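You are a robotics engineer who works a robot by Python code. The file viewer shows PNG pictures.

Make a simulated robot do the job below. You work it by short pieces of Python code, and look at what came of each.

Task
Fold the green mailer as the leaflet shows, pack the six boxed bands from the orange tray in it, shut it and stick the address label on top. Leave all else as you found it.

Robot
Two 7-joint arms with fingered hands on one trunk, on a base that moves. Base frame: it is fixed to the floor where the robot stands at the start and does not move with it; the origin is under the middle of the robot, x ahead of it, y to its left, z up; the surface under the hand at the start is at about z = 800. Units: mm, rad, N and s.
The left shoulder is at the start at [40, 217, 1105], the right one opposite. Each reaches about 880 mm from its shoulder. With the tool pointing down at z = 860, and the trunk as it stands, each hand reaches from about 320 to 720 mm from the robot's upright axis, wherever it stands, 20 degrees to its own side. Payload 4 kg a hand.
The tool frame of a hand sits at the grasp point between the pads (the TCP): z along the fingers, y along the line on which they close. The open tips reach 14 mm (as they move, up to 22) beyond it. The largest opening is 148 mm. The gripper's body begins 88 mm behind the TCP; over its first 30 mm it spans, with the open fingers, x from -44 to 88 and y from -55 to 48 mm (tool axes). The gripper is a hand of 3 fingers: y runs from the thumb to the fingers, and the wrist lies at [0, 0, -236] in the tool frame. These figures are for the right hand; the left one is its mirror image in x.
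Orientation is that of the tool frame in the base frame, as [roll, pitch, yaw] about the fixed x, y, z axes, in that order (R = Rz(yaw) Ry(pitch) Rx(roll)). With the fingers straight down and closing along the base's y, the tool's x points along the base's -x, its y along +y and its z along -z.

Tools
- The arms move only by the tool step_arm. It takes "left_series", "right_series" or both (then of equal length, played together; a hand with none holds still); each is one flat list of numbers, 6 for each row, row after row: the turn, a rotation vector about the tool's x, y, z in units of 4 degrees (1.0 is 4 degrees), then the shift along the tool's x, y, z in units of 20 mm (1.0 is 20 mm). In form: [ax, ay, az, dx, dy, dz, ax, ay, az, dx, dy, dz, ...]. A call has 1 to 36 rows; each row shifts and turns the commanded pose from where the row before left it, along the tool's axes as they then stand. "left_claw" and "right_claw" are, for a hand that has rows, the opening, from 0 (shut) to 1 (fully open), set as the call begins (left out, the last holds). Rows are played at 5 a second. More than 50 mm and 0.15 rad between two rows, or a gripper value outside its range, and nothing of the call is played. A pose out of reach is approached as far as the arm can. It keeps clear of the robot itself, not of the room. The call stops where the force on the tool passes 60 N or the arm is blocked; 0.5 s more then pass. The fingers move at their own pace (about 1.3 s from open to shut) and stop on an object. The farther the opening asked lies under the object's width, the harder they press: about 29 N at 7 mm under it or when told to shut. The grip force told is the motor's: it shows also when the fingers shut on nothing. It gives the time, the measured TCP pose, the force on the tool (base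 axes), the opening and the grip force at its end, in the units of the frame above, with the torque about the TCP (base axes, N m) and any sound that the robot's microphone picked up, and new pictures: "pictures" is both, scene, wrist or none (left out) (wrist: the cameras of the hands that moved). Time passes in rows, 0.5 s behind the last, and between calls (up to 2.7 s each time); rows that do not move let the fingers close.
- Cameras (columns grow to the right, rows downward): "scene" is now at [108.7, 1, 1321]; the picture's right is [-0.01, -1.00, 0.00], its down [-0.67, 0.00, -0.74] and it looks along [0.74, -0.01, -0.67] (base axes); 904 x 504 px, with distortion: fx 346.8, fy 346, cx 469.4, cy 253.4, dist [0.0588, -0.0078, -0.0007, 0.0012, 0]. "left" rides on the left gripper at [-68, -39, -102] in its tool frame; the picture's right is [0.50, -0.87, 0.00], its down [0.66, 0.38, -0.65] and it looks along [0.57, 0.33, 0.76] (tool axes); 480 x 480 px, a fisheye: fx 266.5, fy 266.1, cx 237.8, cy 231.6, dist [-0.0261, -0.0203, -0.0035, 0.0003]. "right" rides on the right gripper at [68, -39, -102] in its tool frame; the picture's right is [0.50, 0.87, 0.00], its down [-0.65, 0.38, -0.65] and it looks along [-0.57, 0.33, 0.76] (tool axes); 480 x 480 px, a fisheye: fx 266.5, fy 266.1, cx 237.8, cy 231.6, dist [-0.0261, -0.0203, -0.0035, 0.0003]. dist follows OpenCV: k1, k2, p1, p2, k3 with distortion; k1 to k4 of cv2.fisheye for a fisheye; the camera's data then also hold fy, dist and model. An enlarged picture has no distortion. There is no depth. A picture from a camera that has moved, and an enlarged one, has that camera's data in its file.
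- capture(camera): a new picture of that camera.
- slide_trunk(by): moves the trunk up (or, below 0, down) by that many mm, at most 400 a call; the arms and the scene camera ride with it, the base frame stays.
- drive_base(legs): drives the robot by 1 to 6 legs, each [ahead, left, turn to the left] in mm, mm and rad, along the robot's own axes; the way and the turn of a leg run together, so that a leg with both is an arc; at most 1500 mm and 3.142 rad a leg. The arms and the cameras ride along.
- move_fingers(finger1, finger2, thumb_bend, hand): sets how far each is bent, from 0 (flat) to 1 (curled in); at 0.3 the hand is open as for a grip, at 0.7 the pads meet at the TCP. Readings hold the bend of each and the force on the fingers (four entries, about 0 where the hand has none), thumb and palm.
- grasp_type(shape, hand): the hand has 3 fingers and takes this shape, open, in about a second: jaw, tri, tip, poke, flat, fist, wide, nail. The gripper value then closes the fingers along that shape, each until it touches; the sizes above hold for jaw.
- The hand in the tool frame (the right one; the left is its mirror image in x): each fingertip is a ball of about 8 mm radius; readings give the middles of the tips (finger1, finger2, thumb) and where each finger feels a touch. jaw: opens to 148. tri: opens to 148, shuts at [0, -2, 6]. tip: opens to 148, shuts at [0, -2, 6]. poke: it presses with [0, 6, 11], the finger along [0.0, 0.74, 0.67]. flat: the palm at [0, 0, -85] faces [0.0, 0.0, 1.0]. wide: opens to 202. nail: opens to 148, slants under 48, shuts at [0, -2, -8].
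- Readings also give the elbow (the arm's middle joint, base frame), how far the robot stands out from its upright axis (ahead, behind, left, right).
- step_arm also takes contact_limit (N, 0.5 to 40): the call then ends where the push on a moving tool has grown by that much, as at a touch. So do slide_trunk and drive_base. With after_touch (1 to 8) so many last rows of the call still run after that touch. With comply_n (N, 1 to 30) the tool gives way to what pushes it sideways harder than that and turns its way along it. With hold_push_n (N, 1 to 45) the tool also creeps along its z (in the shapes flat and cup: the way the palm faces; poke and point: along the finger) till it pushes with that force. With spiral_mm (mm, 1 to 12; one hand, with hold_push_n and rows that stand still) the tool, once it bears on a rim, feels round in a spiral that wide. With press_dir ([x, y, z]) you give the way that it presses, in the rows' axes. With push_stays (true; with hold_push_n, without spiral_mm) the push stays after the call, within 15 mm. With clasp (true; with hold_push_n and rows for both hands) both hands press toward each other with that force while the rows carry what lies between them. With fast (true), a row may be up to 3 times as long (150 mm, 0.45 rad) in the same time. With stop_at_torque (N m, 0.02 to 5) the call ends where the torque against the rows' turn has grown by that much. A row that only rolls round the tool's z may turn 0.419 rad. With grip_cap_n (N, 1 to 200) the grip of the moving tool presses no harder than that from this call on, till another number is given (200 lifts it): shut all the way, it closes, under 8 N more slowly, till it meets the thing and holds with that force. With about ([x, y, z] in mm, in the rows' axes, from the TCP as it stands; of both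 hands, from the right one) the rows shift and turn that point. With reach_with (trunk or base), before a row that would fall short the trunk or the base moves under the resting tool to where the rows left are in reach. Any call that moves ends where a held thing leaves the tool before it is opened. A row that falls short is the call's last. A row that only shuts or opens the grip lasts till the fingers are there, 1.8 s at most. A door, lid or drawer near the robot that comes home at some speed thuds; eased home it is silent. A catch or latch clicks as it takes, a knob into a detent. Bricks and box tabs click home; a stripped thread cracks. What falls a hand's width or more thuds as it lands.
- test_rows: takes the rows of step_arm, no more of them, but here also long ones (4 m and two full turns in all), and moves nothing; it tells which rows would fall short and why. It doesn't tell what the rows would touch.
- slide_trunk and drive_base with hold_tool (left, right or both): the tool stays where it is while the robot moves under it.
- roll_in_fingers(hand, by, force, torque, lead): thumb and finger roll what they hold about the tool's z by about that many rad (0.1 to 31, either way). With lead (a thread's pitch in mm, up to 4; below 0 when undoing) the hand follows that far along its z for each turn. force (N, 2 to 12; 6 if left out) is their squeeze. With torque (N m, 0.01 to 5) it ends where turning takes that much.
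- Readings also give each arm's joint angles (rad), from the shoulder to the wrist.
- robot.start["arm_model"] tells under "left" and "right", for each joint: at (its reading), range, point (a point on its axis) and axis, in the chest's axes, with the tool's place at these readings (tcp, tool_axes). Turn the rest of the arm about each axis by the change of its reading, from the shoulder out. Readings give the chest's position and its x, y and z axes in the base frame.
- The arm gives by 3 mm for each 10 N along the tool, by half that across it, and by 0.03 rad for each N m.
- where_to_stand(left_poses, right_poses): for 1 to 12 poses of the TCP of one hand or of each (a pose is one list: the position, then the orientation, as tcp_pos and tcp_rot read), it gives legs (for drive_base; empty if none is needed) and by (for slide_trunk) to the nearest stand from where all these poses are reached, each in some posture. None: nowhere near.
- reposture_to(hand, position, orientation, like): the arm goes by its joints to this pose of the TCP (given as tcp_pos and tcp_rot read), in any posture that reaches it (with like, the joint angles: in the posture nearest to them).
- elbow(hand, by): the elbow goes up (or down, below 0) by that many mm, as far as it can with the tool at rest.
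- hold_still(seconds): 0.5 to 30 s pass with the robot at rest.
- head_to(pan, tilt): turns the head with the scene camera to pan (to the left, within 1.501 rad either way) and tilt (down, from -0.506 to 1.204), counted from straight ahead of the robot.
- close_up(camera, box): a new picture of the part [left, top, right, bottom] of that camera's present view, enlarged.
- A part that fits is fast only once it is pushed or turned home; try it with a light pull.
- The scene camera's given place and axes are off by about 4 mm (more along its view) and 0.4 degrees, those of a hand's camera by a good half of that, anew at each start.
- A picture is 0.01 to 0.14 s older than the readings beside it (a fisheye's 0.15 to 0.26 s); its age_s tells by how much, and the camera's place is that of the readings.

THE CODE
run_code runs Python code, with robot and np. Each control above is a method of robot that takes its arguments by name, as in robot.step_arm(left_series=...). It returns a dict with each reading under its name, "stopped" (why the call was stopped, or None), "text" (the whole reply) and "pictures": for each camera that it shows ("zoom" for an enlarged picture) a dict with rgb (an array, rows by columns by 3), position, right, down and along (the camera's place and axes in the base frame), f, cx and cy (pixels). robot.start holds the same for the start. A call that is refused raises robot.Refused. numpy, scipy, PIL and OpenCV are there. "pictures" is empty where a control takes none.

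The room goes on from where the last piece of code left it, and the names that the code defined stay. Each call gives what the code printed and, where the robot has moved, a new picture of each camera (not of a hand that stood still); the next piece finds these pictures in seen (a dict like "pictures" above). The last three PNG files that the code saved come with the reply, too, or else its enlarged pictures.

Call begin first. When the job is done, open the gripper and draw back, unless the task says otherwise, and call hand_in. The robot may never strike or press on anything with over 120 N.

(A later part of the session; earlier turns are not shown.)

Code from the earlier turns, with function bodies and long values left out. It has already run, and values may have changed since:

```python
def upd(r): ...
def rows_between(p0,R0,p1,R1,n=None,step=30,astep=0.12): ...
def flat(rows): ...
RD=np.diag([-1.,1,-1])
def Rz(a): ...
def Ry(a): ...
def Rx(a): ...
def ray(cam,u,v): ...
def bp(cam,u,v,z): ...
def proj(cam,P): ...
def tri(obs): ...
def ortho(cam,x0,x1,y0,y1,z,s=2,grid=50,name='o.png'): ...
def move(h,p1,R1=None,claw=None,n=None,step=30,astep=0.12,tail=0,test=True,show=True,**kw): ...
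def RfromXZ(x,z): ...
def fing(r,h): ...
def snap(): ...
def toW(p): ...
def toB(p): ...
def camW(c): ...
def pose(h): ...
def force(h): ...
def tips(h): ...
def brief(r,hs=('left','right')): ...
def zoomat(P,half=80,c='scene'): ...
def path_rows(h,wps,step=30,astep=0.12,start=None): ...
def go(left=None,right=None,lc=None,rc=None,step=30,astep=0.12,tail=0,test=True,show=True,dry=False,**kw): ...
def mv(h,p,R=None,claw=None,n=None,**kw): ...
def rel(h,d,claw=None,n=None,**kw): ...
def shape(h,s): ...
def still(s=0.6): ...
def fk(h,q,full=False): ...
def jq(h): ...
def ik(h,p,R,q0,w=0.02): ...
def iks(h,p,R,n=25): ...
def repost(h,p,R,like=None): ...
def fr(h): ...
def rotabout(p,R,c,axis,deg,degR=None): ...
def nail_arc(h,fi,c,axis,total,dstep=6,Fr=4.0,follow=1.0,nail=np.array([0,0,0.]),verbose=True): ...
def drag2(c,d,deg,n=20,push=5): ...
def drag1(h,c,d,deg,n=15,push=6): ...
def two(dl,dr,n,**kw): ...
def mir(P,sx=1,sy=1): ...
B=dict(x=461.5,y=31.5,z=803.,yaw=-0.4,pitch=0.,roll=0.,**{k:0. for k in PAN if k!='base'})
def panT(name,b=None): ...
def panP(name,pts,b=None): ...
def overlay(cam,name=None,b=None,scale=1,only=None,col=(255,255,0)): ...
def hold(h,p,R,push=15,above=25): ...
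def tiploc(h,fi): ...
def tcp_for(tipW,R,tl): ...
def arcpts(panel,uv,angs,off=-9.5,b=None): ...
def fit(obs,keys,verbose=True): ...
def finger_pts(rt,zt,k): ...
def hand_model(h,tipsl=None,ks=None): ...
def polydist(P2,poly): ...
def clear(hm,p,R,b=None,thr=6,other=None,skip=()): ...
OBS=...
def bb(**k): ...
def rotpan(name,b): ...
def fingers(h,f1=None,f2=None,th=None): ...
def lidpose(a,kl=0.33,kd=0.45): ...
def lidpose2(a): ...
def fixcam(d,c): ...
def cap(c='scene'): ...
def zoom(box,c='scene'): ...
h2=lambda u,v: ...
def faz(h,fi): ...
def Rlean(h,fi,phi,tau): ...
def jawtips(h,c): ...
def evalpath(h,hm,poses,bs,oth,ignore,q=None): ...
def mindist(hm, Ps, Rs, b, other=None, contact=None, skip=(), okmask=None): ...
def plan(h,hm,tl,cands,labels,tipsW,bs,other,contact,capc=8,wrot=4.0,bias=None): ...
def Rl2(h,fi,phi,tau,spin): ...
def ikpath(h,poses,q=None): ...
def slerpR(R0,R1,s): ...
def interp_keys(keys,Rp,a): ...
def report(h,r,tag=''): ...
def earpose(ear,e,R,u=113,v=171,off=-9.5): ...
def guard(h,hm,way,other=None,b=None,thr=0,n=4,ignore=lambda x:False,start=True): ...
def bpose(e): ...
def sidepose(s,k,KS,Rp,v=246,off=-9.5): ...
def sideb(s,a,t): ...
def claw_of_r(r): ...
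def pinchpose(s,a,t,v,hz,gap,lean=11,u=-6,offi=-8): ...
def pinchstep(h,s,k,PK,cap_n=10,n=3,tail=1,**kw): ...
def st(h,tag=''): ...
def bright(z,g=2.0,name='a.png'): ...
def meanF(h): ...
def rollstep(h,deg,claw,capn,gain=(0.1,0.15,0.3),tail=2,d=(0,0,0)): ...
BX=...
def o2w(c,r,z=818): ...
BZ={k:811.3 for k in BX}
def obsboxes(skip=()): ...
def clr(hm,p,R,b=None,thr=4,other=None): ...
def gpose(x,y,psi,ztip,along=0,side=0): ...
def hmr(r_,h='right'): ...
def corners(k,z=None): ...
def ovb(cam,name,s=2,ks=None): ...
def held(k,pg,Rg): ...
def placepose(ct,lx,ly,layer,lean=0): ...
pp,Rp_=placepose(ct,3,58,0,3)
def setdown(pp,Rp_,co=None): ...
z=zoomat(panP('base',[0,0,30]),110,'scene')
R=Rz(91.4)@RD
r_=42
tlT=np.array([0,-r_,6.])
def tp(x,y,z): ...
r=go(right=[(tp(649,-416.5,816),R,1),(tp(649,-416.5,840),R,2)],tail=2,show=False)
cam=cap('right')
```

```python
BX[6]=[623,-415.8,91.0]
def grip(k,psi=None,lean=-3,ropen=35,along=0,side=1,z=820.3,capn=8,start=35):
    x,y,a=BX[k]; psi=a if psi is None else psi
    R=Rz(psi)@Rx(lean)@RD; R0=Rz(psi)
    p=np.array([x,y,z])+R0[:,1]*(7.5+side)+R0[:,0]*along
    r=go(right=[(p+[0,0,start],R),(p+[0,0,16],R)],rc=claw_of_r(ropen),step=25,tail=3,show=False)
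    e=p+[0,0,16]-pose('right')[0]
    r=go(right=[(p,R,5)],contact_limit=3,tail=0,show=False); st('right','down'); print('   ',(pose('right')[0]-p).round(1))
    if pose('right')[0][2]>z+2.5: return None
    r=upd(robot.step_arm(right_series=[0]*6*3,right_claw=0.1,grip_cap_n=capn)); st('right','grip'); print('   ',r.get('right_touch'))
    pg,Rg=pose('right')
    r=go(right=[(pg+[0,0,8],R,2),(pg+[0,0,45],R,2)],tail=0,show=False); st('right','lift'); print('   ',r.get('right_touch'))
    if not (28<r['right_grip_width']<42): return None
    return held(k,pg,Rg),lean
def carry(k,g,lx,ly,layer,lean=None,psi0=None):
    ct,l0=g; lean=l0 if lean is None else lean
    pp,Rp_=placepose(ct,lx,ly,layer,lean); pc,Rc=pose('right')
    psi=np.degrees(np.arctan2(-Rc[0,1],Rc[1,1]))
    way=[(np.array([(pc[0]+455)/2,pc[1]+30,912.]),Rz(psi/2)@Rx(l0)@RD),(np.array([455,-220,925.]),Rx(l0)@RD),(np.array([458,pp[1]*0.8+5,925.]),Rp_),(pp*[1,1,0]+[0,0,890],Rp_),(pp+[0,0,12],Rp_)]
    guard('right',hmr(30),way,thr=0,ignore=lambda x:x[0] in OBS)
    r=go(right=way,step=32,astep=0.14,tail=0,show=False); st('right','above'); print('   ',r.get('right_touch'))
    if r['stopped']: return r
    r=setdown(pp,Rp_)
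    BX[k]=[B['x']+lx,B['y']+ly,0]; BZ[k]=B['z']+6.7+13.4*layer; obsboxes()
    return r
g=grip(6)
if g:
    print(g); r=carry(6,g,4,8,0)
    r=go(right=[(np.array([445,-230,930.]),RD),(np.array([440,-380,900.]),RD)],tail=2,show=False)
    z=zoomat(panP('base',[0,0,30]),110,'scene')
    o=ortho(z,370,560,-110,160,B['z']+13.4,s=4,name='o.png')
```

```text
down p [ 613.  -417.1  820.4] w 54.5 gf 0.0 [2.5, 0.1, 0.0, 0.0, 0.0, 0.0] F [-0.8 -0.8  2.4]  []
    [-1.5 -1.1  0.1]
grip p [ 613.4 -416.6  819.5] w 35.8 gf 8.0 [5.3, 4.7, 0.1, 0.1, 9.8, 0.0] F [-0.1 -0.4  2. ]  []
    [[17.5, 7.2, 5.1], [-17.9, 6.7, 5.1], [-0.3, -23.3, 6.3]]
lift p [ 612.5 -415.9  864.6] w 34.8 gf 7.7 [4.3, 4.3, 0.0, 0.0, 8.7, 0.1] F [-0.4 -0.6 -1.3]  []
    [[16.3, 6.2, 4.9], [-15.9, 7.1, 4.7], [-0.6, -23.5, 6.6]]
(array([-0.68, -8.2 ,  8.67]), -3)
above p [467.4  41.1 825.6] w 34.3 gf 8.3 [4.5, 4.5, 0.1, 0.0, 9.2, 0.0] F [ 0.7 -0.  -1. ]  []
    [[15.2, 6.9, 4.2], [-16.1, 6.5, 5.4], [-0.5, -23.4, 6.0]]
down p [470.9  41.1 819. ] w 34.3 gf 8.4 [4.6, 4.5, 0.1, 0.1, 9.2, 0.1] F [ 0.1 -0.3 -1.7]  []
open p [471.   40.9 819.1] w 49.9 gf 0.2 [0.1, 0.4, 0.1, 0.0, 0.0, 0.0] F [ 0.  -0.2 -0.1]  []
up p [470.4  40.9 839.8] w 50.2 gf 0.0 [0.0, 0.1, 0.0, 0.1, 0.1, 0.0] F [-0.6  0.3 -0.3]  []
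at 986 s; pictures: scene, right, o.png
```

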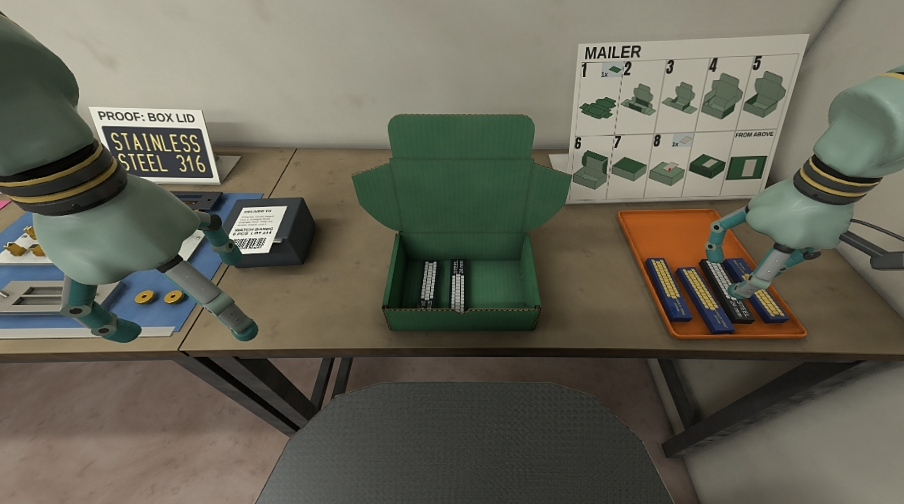

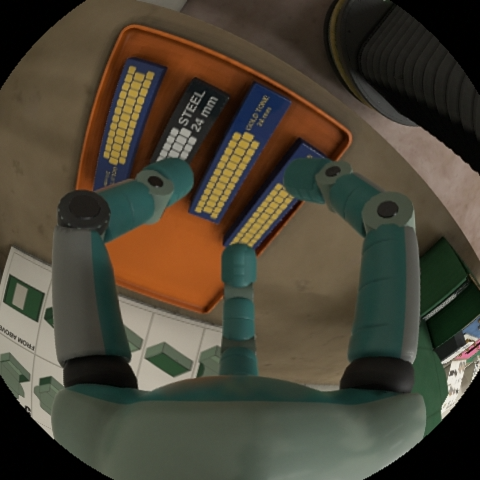

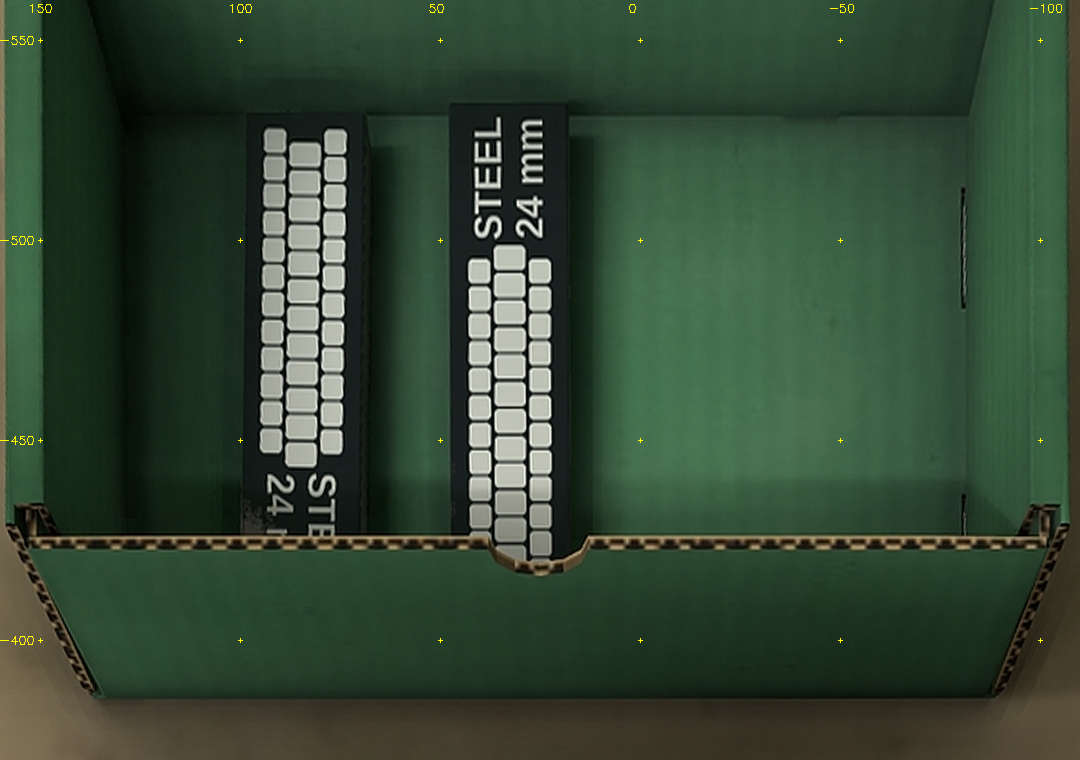

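```python
BX[6]=[472,32.5,0]; obsboxes()
x,y,a=BX[4]; R=Rz(a)@Rx(-2)@RD
for ro,side in ((30,0),(31,0),(31,0.7),(32,0.5)):
    p=np.array([x,y,820.8])+Rz(a)[:,1]*(7.5+side); print(ro,side,[c for c in clr(hmr(ro),p,R,thr=3) if c[0]!='trayfloor'])
p=np.array([x,y,820.8])+Rz(a)[:,1]*7.5
r=go(right=[(p+[0,0,50],R),(p+[0,0,15],R)],rc=claw_of_r(30.5),step=25,tail=4,show=False); st('right'); print(pose('right')[0]-p); print(tips('right').round(1))
ovb(cap('right'),'ov.png',ks=[1,2,3,4])
```

```text
30 0 [('bx3', 'f1d', -3), ('bx4', 'f1d', -1), ('bx4', 'f0d', -1), ('rimR', 'f2d', 0), ('bx4', 'f2d', 0), ('bx3', 'f1m', 2), ('bx3', 'f0d', 2)]
31 0 [('bx3', 'f1d', -4), ('rimR', 'f2d', -1), ('bx4', 'f1d', 0), ('bx4', 'f0d', 0), ('bx3', 'f0d', 1), ('bx4', 'f2d', 1), ('bx3', 'f1m', 2)]
31 0.7 [('bx3', 'f1d', -5), ('rimR', 'f2d', 0), ('bx4', 'f1d', 0), ('bx4', 'f0d', 0), ('bx4', 'f2d', 0), ('bx3', 'f0d', 1), ('bx3', 'f1m', 2)]
32 0.5 [('bx3', 'f1d', -5), ('rimR', 'f2d', -1), ('bx3', 'f0d', 0), ('bx4', 'f1d', 1), ('bx4', 'f0d', 1), ('bx4', 'f2d', 1), ('bx3', 'f1m', 2)]
 p [ 472.8 -460.7  833.5] w 44.8 gf 0.0 [0.0, 0.1, 0.0, 0.1, 0.1, 0.0] F [ 0.1  0.3 -0.3]  []
[-0.04  0.29 12.7 ]
[[ 446.9 -447.2  827.6]
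 [ 497.8 -444.2  827.5]
 [ 475.1 -491.7  828.1]]
at 988 s; pictures: scene, right, ov.png
```

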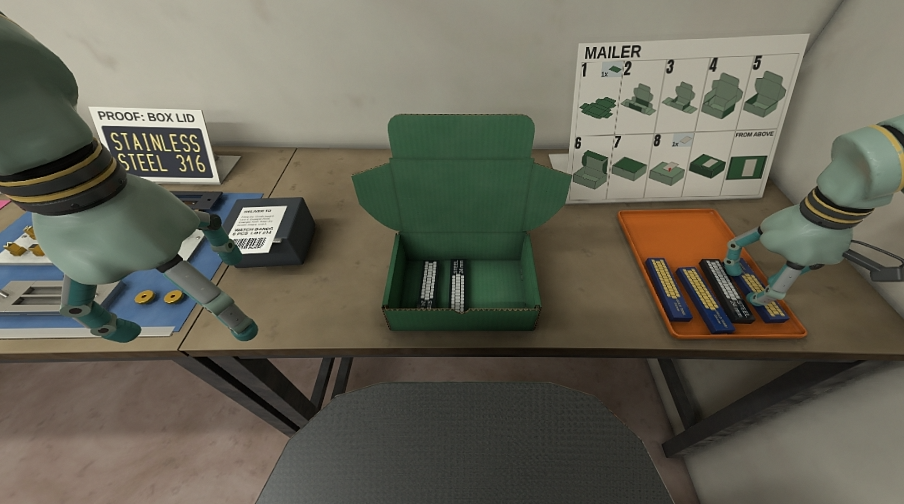

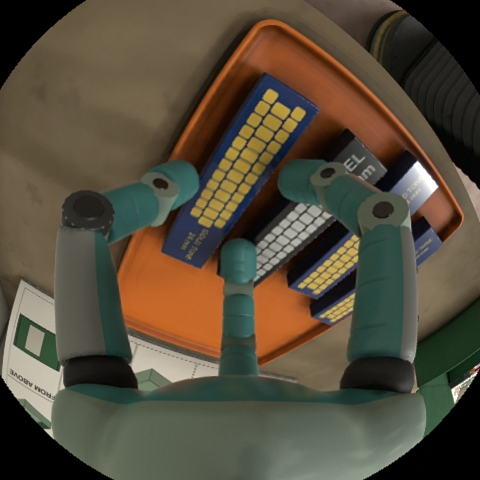

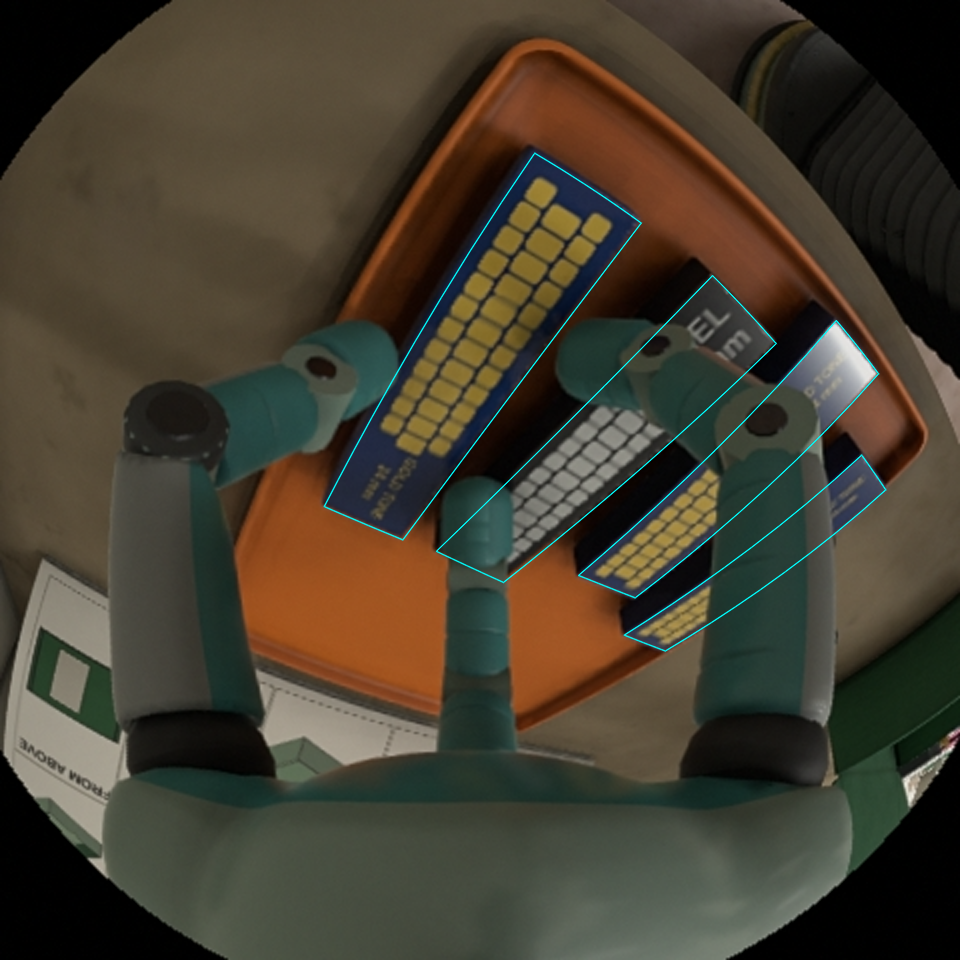

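```python
R=Rz(a-2)@Rx(-2)@RD
p=np.array([x,y,820.6])+Rz(a)[:,1]*6.8+Rz(a)[:,0]*(-6)
r=go(right=[(p+[0,0,12],R,2),(p,R,6)],contact_limit=3,tail=0,show=False); st('right','down'); print(pose('right')[0]-p, r.get('right_touch')); print(tips('right').round(1))
```

```text
down p [ 466.7 -462.6  822.1] w 45.5 gf 0.0 [0.1, 1.1, 0.0, 0.1, 0.0, 0.0] F [0.2 0.  1.1]  []
[-0.23 -0.52  1.5 ] [None, [-30.4, 17.8, 4.7], None]
[[ 441.2 -448.2  816.2]
 [ 493.  -447.2  815.4]
 [ 468.  -493.6  816.7]]
at 990 s; pictures: scene, right
```

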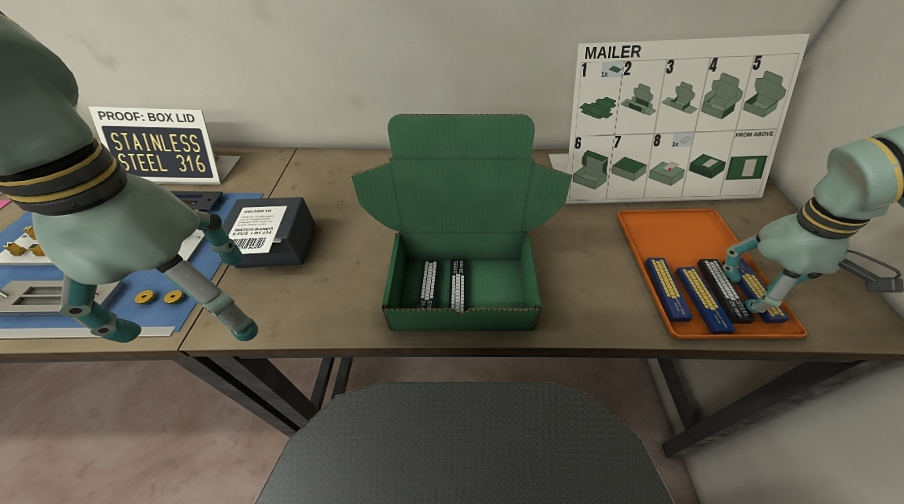

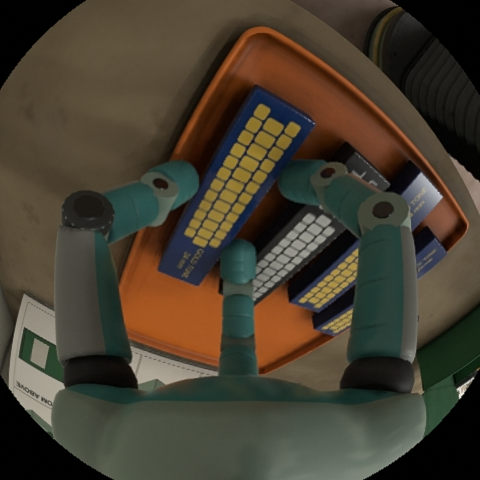

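```python
r=go(right=[(p+[0,0,-0.7],R,2)],contact_limit=3,tail=0,show=False); st('right','down'); print(pose('right')[0]-p)
def grip2(k,lean,capn=8):
    r=upd(robot.step_arm(right_series=[0]*6*3,right_claw=0.1,grip_cap_n=capn)); st('right','grip'); print('   ',r.get('right_touch'))
    pg,Rg=pose('right')
    r=go(right=[(pg+[0,0,8],Rg,2),(pg+[0,0,45],Rg,2)],tail=0,show=False); st('right','lift'); print('   ',r.get('right_touch'))
    if not (31<r['right_grip_width']<42): return None
    return held(k,pg,Rg),lean
g=grip2(4,-2)
if g:
    print(g); r=carry(4,g,4,-44,0,lean=-4)
    r=go(right=[(np.array([445,-230,930.]),RD),(np.array([440,-400,900.]),RD)],tail=2,show=False)
    z=zoomat(panP('base',[0,0,30]),110,'scene')
    o=ortho(z,370,560,-110,160,B['z']+13.4,s=4,name='o.png')
    o=ortho(zoomat([465,-385,818],110,'right'),370,560,-510,-290,818,s=4,name='o2.png')
```

```text
down p [ 467.  -461.7  819.7] w 45.6 gf 0.0 [0.2, 1.5, 0.1, 0.0, 0.5, 0.0] F [ 0.  -0.1  1.4]  []
[ 0.08  0.41 -0.9 ]
grip p [ 467.7 -462.3  820.2] w 37.1 gf 8.5 [4.7, 4.4, 0.1, 0.1, 9.1, 0.0] F [-0.1 -0.2  1.2]  []
    [[15.8, 5.3, 5.0], [-18.3, 6.6, 5.2], [0.6, -24.1, 5.7]]
lift p [ 468.1 -460.1  864.4] w 36.9 gf 8.2 [4.4, 3.5, 0.1, 0.0, 7.9, 0.0] F [ 0.2 -0.5 -1.1]  []
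    [[13.5, 5.5, 3.7], [-15.6, 6.2, 4.1], [-0.8, -23.8, 4.9]]
(array([-5.58, -8.2 ,  9.09]), -2)
above p [465.4 -11.9 827.4] w 36.0 gf 7.8 [4.4, 3.3, 0.0, 0.1, 7.6, 0.1] F [ 0.6  0.1 -1.2]  []
    [[14.2, 5.9, 5.2], [-14.7, 5.9, 3.8], [-0.1, -25.6, 6.1]]
down p [463.4 -10.5 818.9] w 36.0 gf 8.2 [4.3, 3.3, 0.0, 0.0, 7.6, 0.0] F [-0.8 -0.5 -1.9]  []
open p [463.9 -10.7 818.8] w 51.8 gf 0.0 [1.9, 0.8, 0.0, 0.0, 0.0, 0.1] F [ 0.3 -0.5  0.4]  []
up p [464.1 -10.8 838.5] w 51.8 gf 0.1 [0.0, 0.1, 0.0, 0.1, 0.0, 0.0] F [0.6 0.4 0. ]  []
at 1008 s; pictures: scene, right, o.png, o2.png
```

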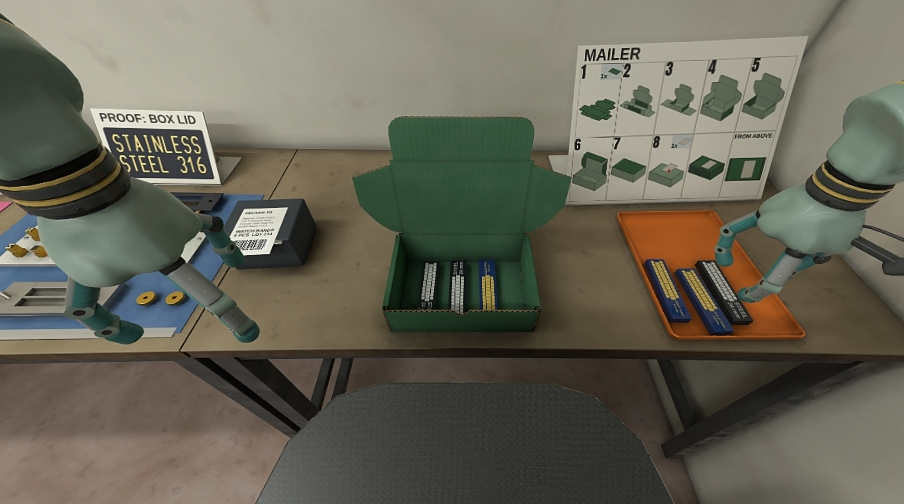

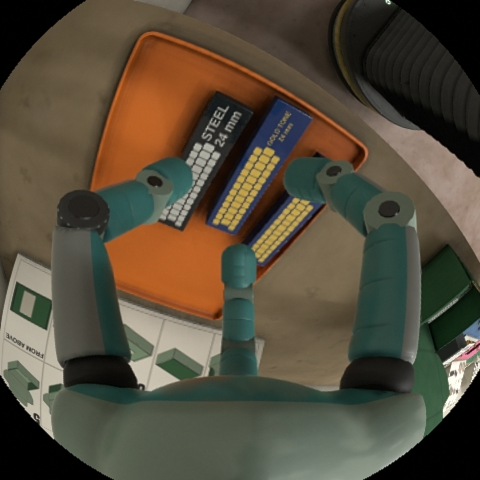

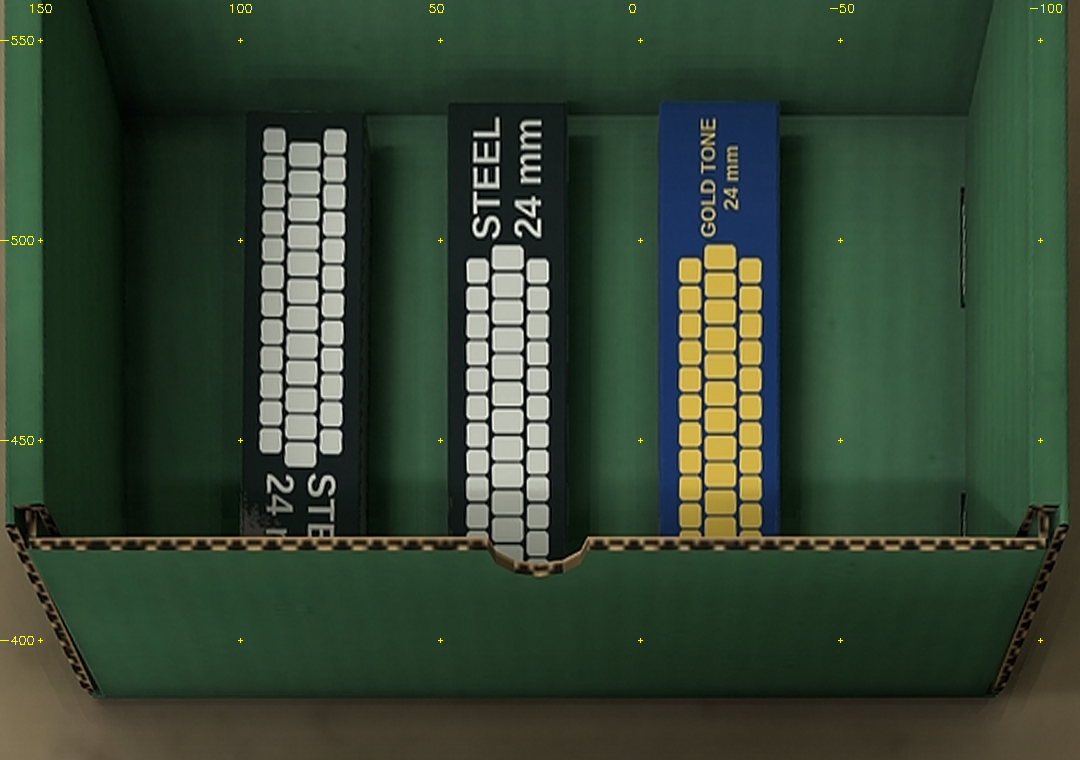

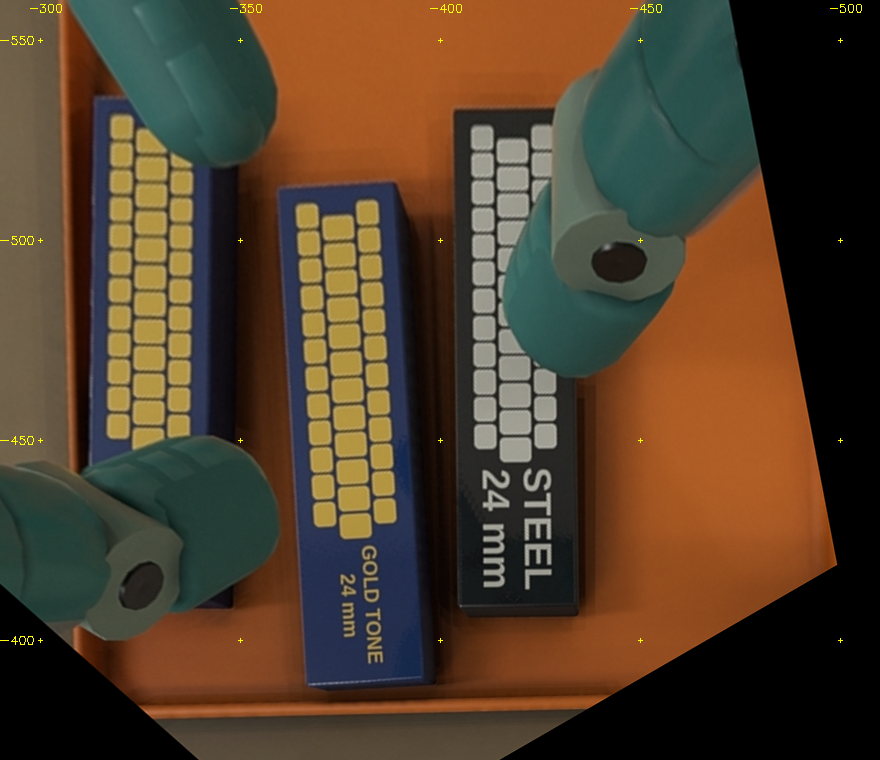

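```python
BX[4]=[472.5,-20,0]; BX[6]=[472.3,33,0]; BX[3]=[470.5,-418.8,0.6]; obsboxes()
def nudge(k,yf,z0=821,dist=18,r_=38,dx=0,psi=None):
    x,y,a=BX[k]; R=Rz(a if psi is None else psi)@Rx(-3)@RD; tl=np.array([0,r_/2,6.])
    f=lambda y_,z_: tcp_for(np.array([x+dx,y_,z_]),R,tl)
    r=go(right=[(f(yf,860),R),(f(yf,833),R)],rc=claw_of_r(r_),step=25,tail=3,show=False)
    r=go(right=[(f(yf,z0-2),R,6)],contact_limit=2,show=False); st('right','down'); T=tips('right'); print(T.round(1),r.get('right_touch'))
    zt=T[:2,2].mean()
    r=go(right=[(f(yf-3,zt-0.5),R,2),(f(yf-7,max(zt-3,816)),R,2),(f(yf-11,815.5),R,2),(f(yf-dist,815.5),R,3)],contact_limit=4,tail=0,show=False); st('right','push'); print(tips('right').round(1),r.get('right_touch'))
    pc,Rc=pose('right')
    r=go(right=[(pc+[0,2,1],Rc,1),(pc+[0,2,22],Rc,2)],tail=2,show=False)
nudge(3,-398.3,dx=4)
o=ortho(zoomat([465,-420,818],140,'right'),370,560,-510,-290,818,s=4,name='o2.png')
```

```text
down p [ 473.7 -418.4  831.3] w 60.4 gf 0.1 [0.0, 0.2, 0.1, 0.0, 0.0, 0.0] F [-0.5  0.1  0.2] stopped in row 6 (right hand): the force on the tool changed by as much as was asked; the commanded pose now lies on the row's line, as far along as the tool got []
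[[ 440.7 -399.   824.3]
 [ 506.4 -399.6  824.3]
 [ 474.4 -456.7  828. ]] None
push p [ 475.8 -433.6  820.7] w 60.5 gf 0.0 [0.2, 0.1, 0.0, 0.0, 0.0, 0.1] F [-0.   0.3 -0.9]  []
[[ 442.3 -415.6  813.4]
 [ 508.  -413.3  814.3]
 [ 477.  -472.   817.3]] None
at 1015 s; pictures: scene, right, o2.png
```

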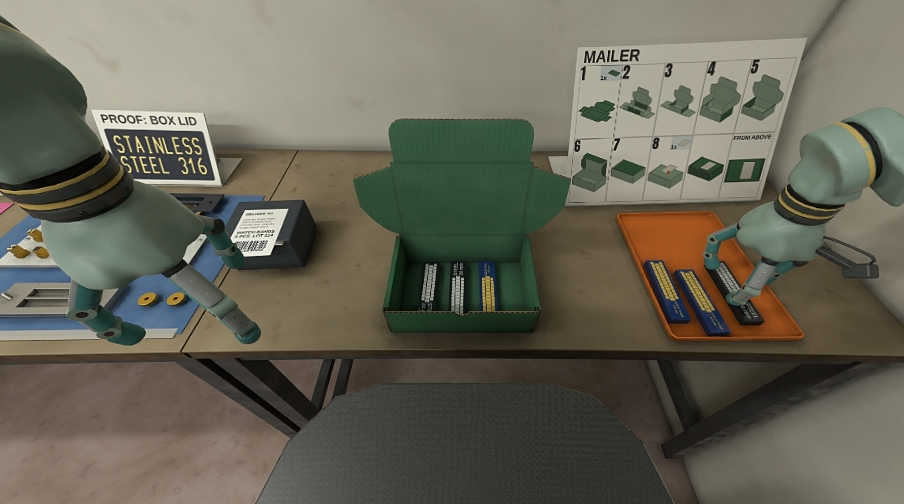

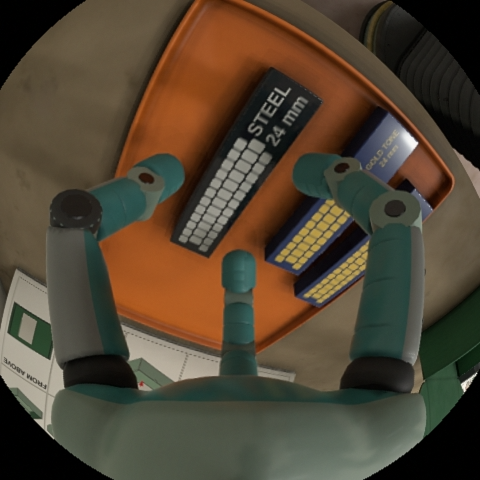

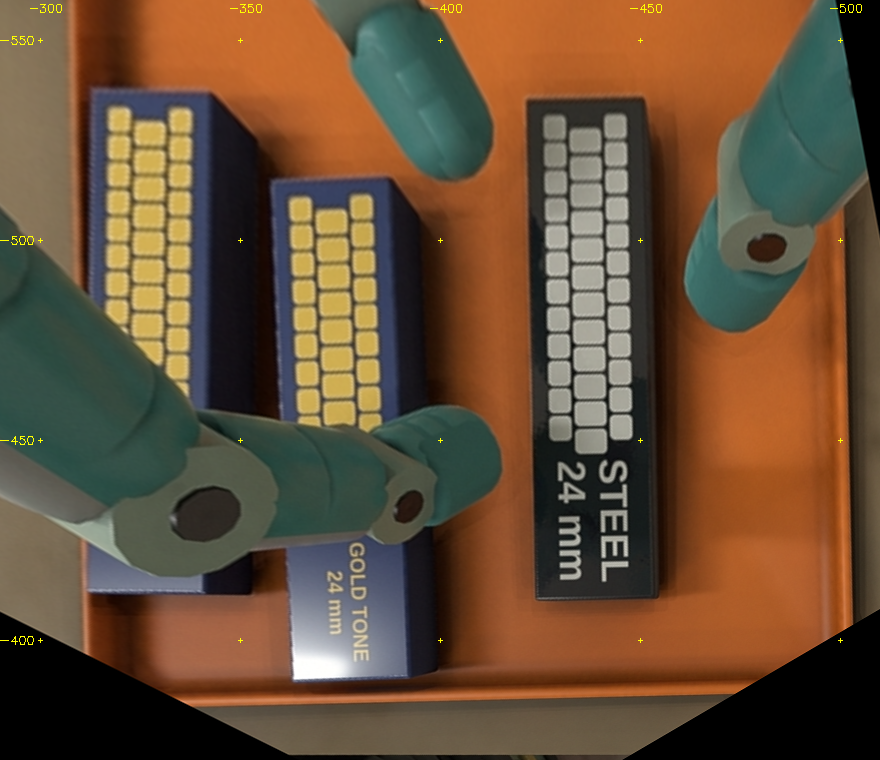

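```python
BX[3]=[472.5,-437.5,1.2]; BX[2]=[452.5,-376.5,2.6]; obsboxes()
g=grip(3,lean=-1.5,start=22)
if g:
    print(g); r=carry(3,g,3,59.5,1,lean=1.5)
    r=go(right=[(np.array([445,-230,930.]),RD),(np.array([440,-390,890.]),RD)],tail=2,show=False)
    z=zoomat(panP('base',[0,0,30]),110,'scene')
    o=ortho(z,370,560,-110,160,B['z']+26.8,s=4,name='o.png')
```

```text
down p [ 471.  -429.2  820.4] w 54.4 gf 0.1 [0.0, 0.0, 0.0, 0.1, 0.0, 0.1] F [0.2 0.2 0.4]  []
    [-1.3 -0.2  0.1]
grip p [ 470.8 -429.3  820.1] w 35.5 gf 7.9 [6.3, 4.5, 0.0, 0.0, 10.7, 0.0] F [-0.  -0.3  0.2]  []
    [[19.3, 7.7, 4.5], [-18.3, 7.3, 4.8], [0.3, -21.9, 5.8]]
lift p [ 470.4 -429.6  865.8] w 35.2 gf 7.8 [6.4, 5.0, 0.0, 0.1, 11.6, 0.0] F [ 0.4 -0.2  0.1]  []
    [[19.7, 6.7, 4.2], [-19.3, 6.7, 4.4], [-0.2, -23.0, 5.9]]
(array([-1.57, -8.2 ,  9.  ]), -1.5)
above p [472.5  94.1 842.5] w 35.9 gf 8.6 [6.3, 5.1, 0.0, 0.1, 11.6, 0.1] F [-0.1  0.7  0.1]  []
    [[19.0, 7.1, 4.7], [-18.4, 6.3, 5.2], [-0.6, -23.8, 6.8]]
down p [468.3  91.4 834.3] w 36.9 gf 8.7 [6.9, 5.3, 0.0, 0.0, 12.0, 0.0] F [-0.5  0.1  0.2] stopped in row 4 (right hand): the force on the tool changed by as much as was asked; the commanded pose now lies on the row's line, as far along as the tool got []
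open p [468.4  91.4 834.2] w 49.4 gf 0.2 [0.0, 0.1, 0.0, 0.0, 0.1, 0.0] F [ 0.3 -0.1 -0.1]  []
up p [467.9  91.3 855. ] w 49.4 gf 0.0 [0.1, 0.0, 0.1, 0.0, 0.1, 0.1] F [-1.  -0.4  0.9]  []
at 1036 s; pictures: scene, right, o.png
```

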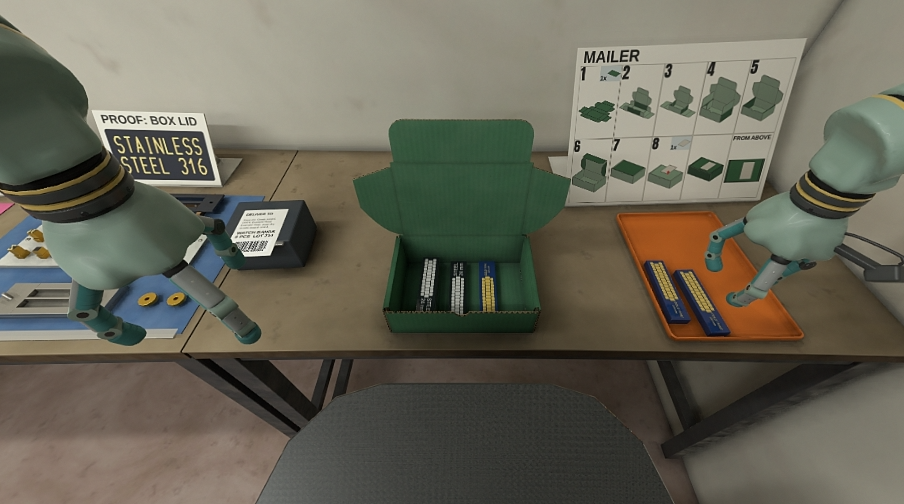

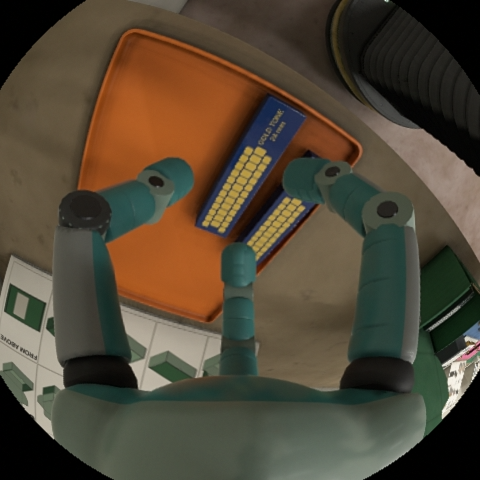

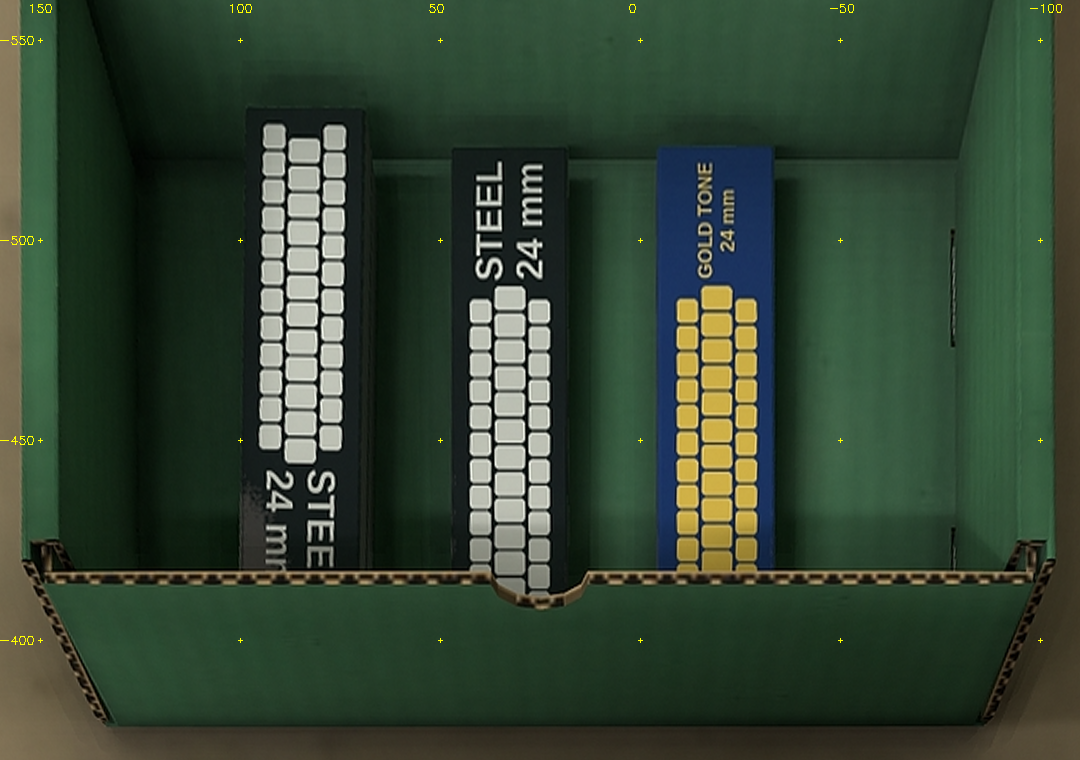

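```python
BX[2]=[452,-377.3,2.9]; obsboxes()
g=grip(2,lean=-2.5,ropen=33,side=-0.7,start=30)
if g:
    print(g); r=carry(2,g,5,8,1,lean=-2)
    r=go(right=[(np.array([445,-230,930.]),RD),(np.array([455,-350,890.]),RD)],tail=2,show=False)
    z=zoomat(panP('base',[0,0,30]),110,'scene')
    o=ortho(z,370,560,-110,160,B['z']+26.8,s=4,name='o.png')
    o=ortho(zoomat([470,-340,818],120,'right'),370,560,-450,-280,818,s=4,name='o2.png')
```

```text
down p [ 450.8 -371.7  819.7] w 49.4 gf 0.1 [0.2, 0.9, 0.0, 0.1, 0.0, 0.1] F [-0.3  0.8  0.3]  []
    [-0.9 -1.2 -0.6]
grip p [ 450.8 -371.8  819.5] w 34.0 gf 8.0 [5.9, 5.9, 0.0, 0.1, 11.8, 0.1] F [-0.2 -0.3  0.8]  []
    [[18.4, 8.3, 4.9], [-19.0, 8.2, 4.8], [-0.5, -22.1, 7.0]]
lift p [ 451.2 -372.4  865. ] w 34.3 gf 7.9 [5.1, 5.1, 0.0, 0.0, 10.2, 0.0] F [-0.6 -0.2 -0.9]  []
    [[17.5, 7.9, 4.7], [-16.9, 8.2, 4.9], [-0.2, -22.2, 6.1]]
(array([-0.88, -8.2 ,  8.46]), -2.5)
above p [471.8  41.  839.8] w 33.9 gf 7.5 [5.2, 5.3, 0.0, 0.0, 10.4, 0.1] F [ 0.   0.5 -0.9]  []
    [[17.6, 8.4, 5.4], [-16.9, 8.4, 5.2], [0.0, -21.9, 5.7]]
down p [471.3  42.4 833.2] w 34.4 gf 8.4 [5.2, 5.3, 0.1, 0.1, 10.6, 0.0] F [ 1.  -0.1  0.8]  []
open p [471.8  41.5 831.1] w 51.0 gf 0.0 [0.1, 0.1, 0.0, 0.0, 0.0, 0.0] F [-0.1 -0.2  0.6]  []
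up p [470.7  40.5 852.7] w 50.1 gf 0.1 [0.0, 0.0, 0.0, 0.0, 0.0, 0.1] F [ 0.1  0.  -1. ]  []
at 1056 s; pictures: scene, right, o.png, o2.png
```

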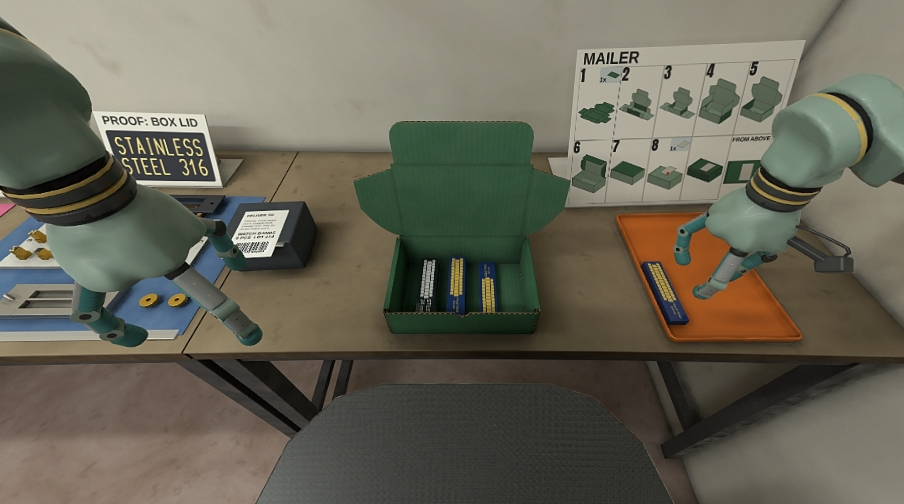

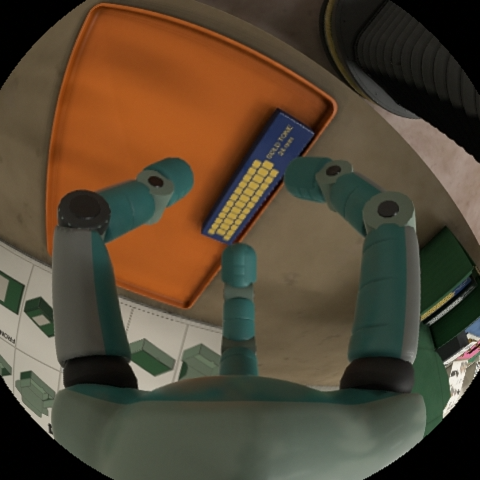

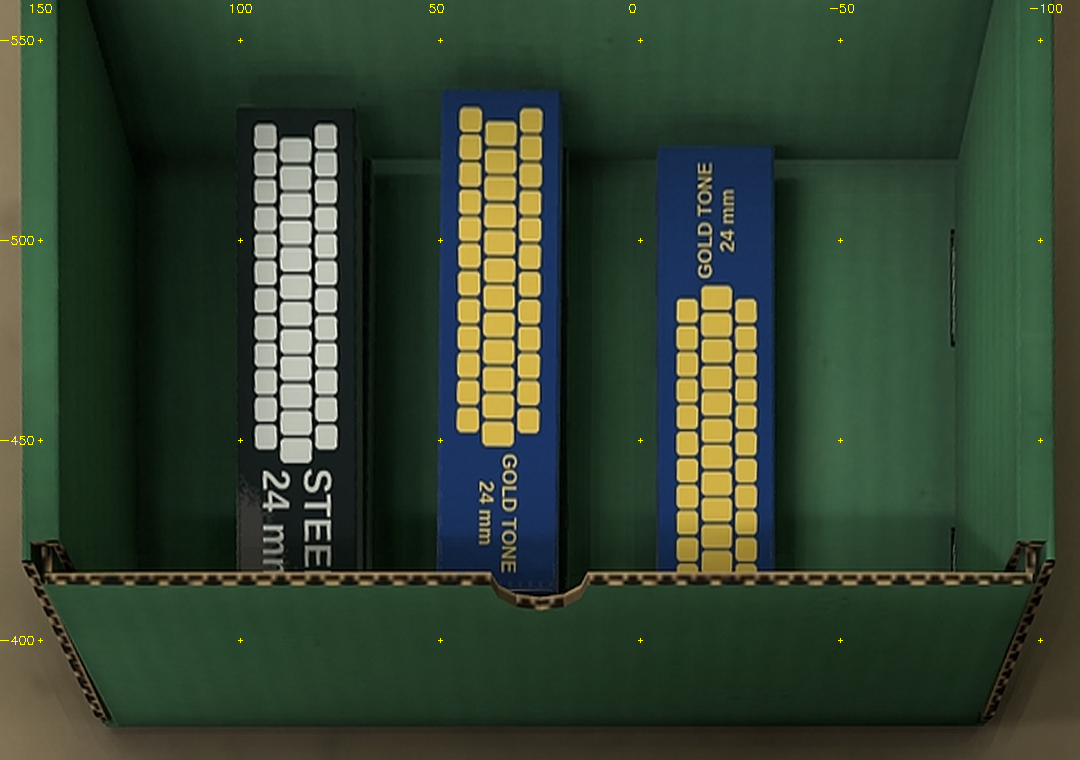

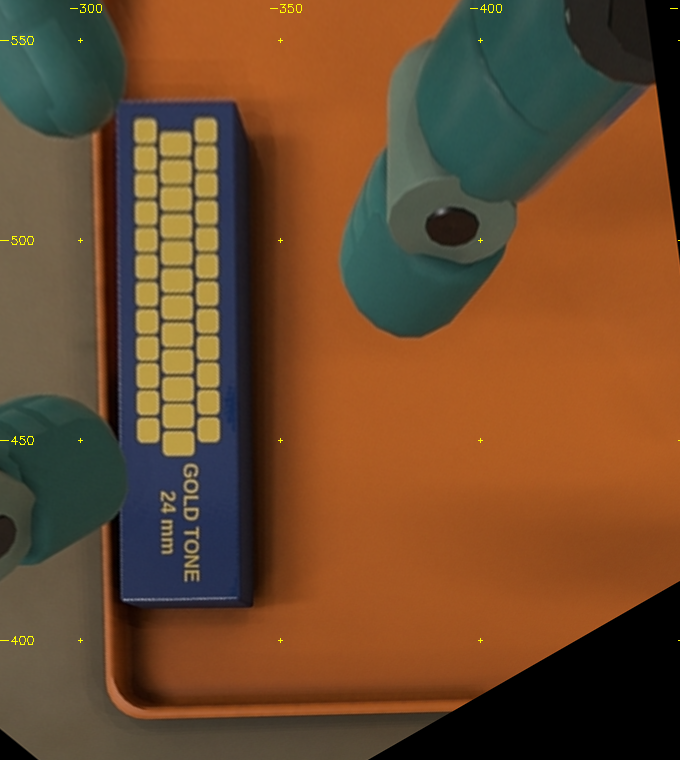

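```python
BX[2]=[475,35,0]; BX[3]=[470.5,86.5,0]; BX[1]=[472.3,-324.3,0.6]; obsboxes()
x,y,a=BX[1]; r_=38; R=Rz(a)@Rx(-3)@RD; tl=np.array([0,r_/2,6.]); yf=-302
f=lambda y_,z_: tcp_for(np.array([x,y_,z_]),R,tl)
r=go(right=[(f(yf,860),R),(f(yf,833),R)],rc=claw_of_r(r_),step=25,tail=3,show=False)
r=go(right=[(f(yf,820),R,6)],contact_limit=2,show=False); st('right','down'); T=tips('right'); print(T.round(1),r.get('right_touch'))
zt=T[:2,2].mean()
r=go(right=[(f(yf-8,zt),R,3),(f(yf-14,817),R,2),(f(yf-19,815.5),R,2),(f(yf-28,815.5),R,3)],contact_limit=4,tail=0,show=False); st('right','push'); print(tips('right').round(1),r.get('right_touch'))
pc,Rc=pose('right')
r=go(right=[(pc+[0,2,1],Rc,1),(pc+[0,2,22],Rc,2)],tail=2,show=False)
o=ortho(zoomat([470,-350,818],140,'right'),370,560,-450,-280,818,s=4,name='o2.png')
```

```text
down p [ 474.3 -321.5  828.8] w 59.9 gf 0.0 [0.6, 0.2, 0.0, 0.0, 0.1, 0.1] F [ 0.7 -0.2  0.4] stopped in row 6 (right hand): the force on the tool changed by as much as was asked; the commanded pose now lies on the row's line, as far along as the tool got []
[[ 441.5 -304.5  822.2]
 [ 506.4 -302.5  822.1]
 [ 474.4 -358.9  825. ]] [[32.7, 18.1, 14.7], None, None]
push p [ 471.4 -331.   828.1] w 60.0 gf 0.0 [0.8, 0.0, 0.0, 0.0, 0.0, 0.0] F [ 0.  -0.3  0.1] stopped in row 6 (right hand): the force on the tool changed by as much as was asked; the commanded pose now lies on the row's line, as far along as the tool got []
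[[ 438.7 -313.7  821.5]
 [ 503.7 -312.3  821.5]
 [ 471.2 -368.4  824.2]] [[32.8, 15.7, 11.3], None, None]
at 1062 s; pictures: scene, right, o2.png
```

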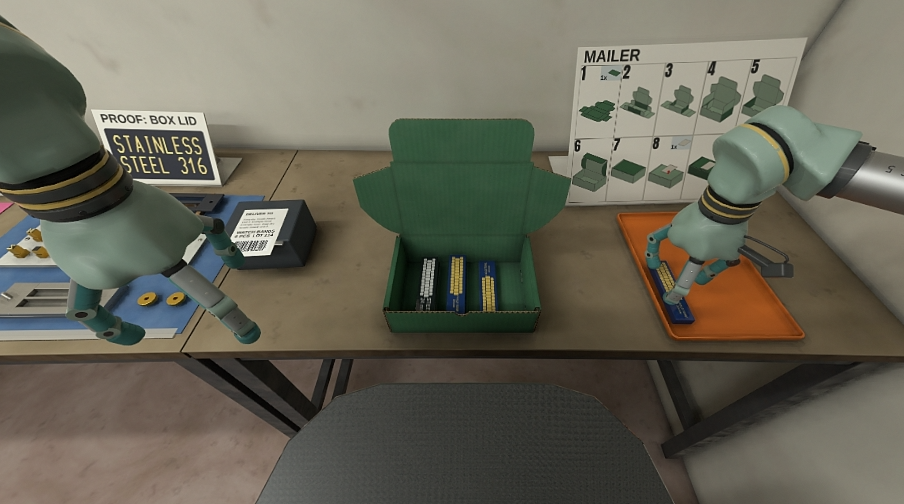

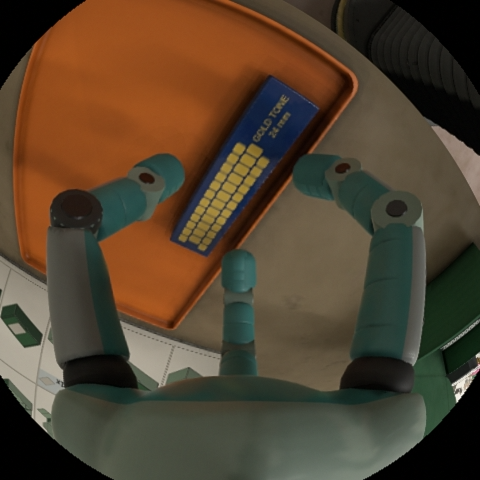

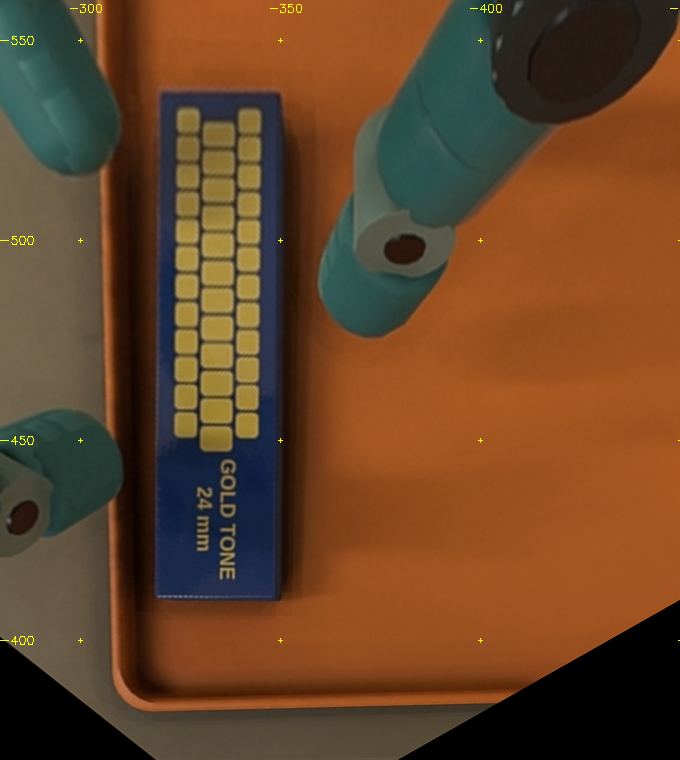

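```python
x=473; yf=-313
r=go(right=[(f(yf,830),R,2),(f(yf,818),R,5)],contact_limit=2,show=False); st('right','down'); T=tips('right'); print(T.round(1),r.get('right_touch'))
zt=T[:2,2].mean()
r=go(right=[(f(yf-6,zt),R,2),(f(yf-12,816),R,2),(f(yf-22,815.5),R,3)],contact_limit=4,tail=0,show=False); st('right','push'); print(tips('right').round(1),r.get('right_touch'))
pc,Rc=pose('right')
r=go(right=[(pc+[0,2,1],Rc,1),(pc+[0,2,22],Rc,2)],tail=2,show=False)
o=ortho(zoomat([470,-360,818],140,'right'),370,560,-450,-280,818,s=4,name='o2.png')
```

```text
down p [ 471.3 -330.7  826.7] w 60.1 gf 0.0 [1.3, 0.1, 0.1, 0.1, 0.0, 0.0] F [0.6 0.5 1.4]  []
[[ 438.6 -313.4  820.1]
 [ 503.6 -312.   820.2]
 [ 471.1 -368.1  822.8]] [[31.7, 19.6, 11.2], None, None]
push p [ 473.1 -353.1  821.5] w 60.0 gf 0.0 [0.4, 0.1, 0.0, 0.0, 0.0, 0.0] F [ 0.8  1.2 -0.3]  []
[[ 439.3 -334.1  814.4]
 [ 505.2 -334.   814.9]
 [ 473.3 -390.4  817.8]] None
at 1067 s; pictures: scene, right, o2.png
```

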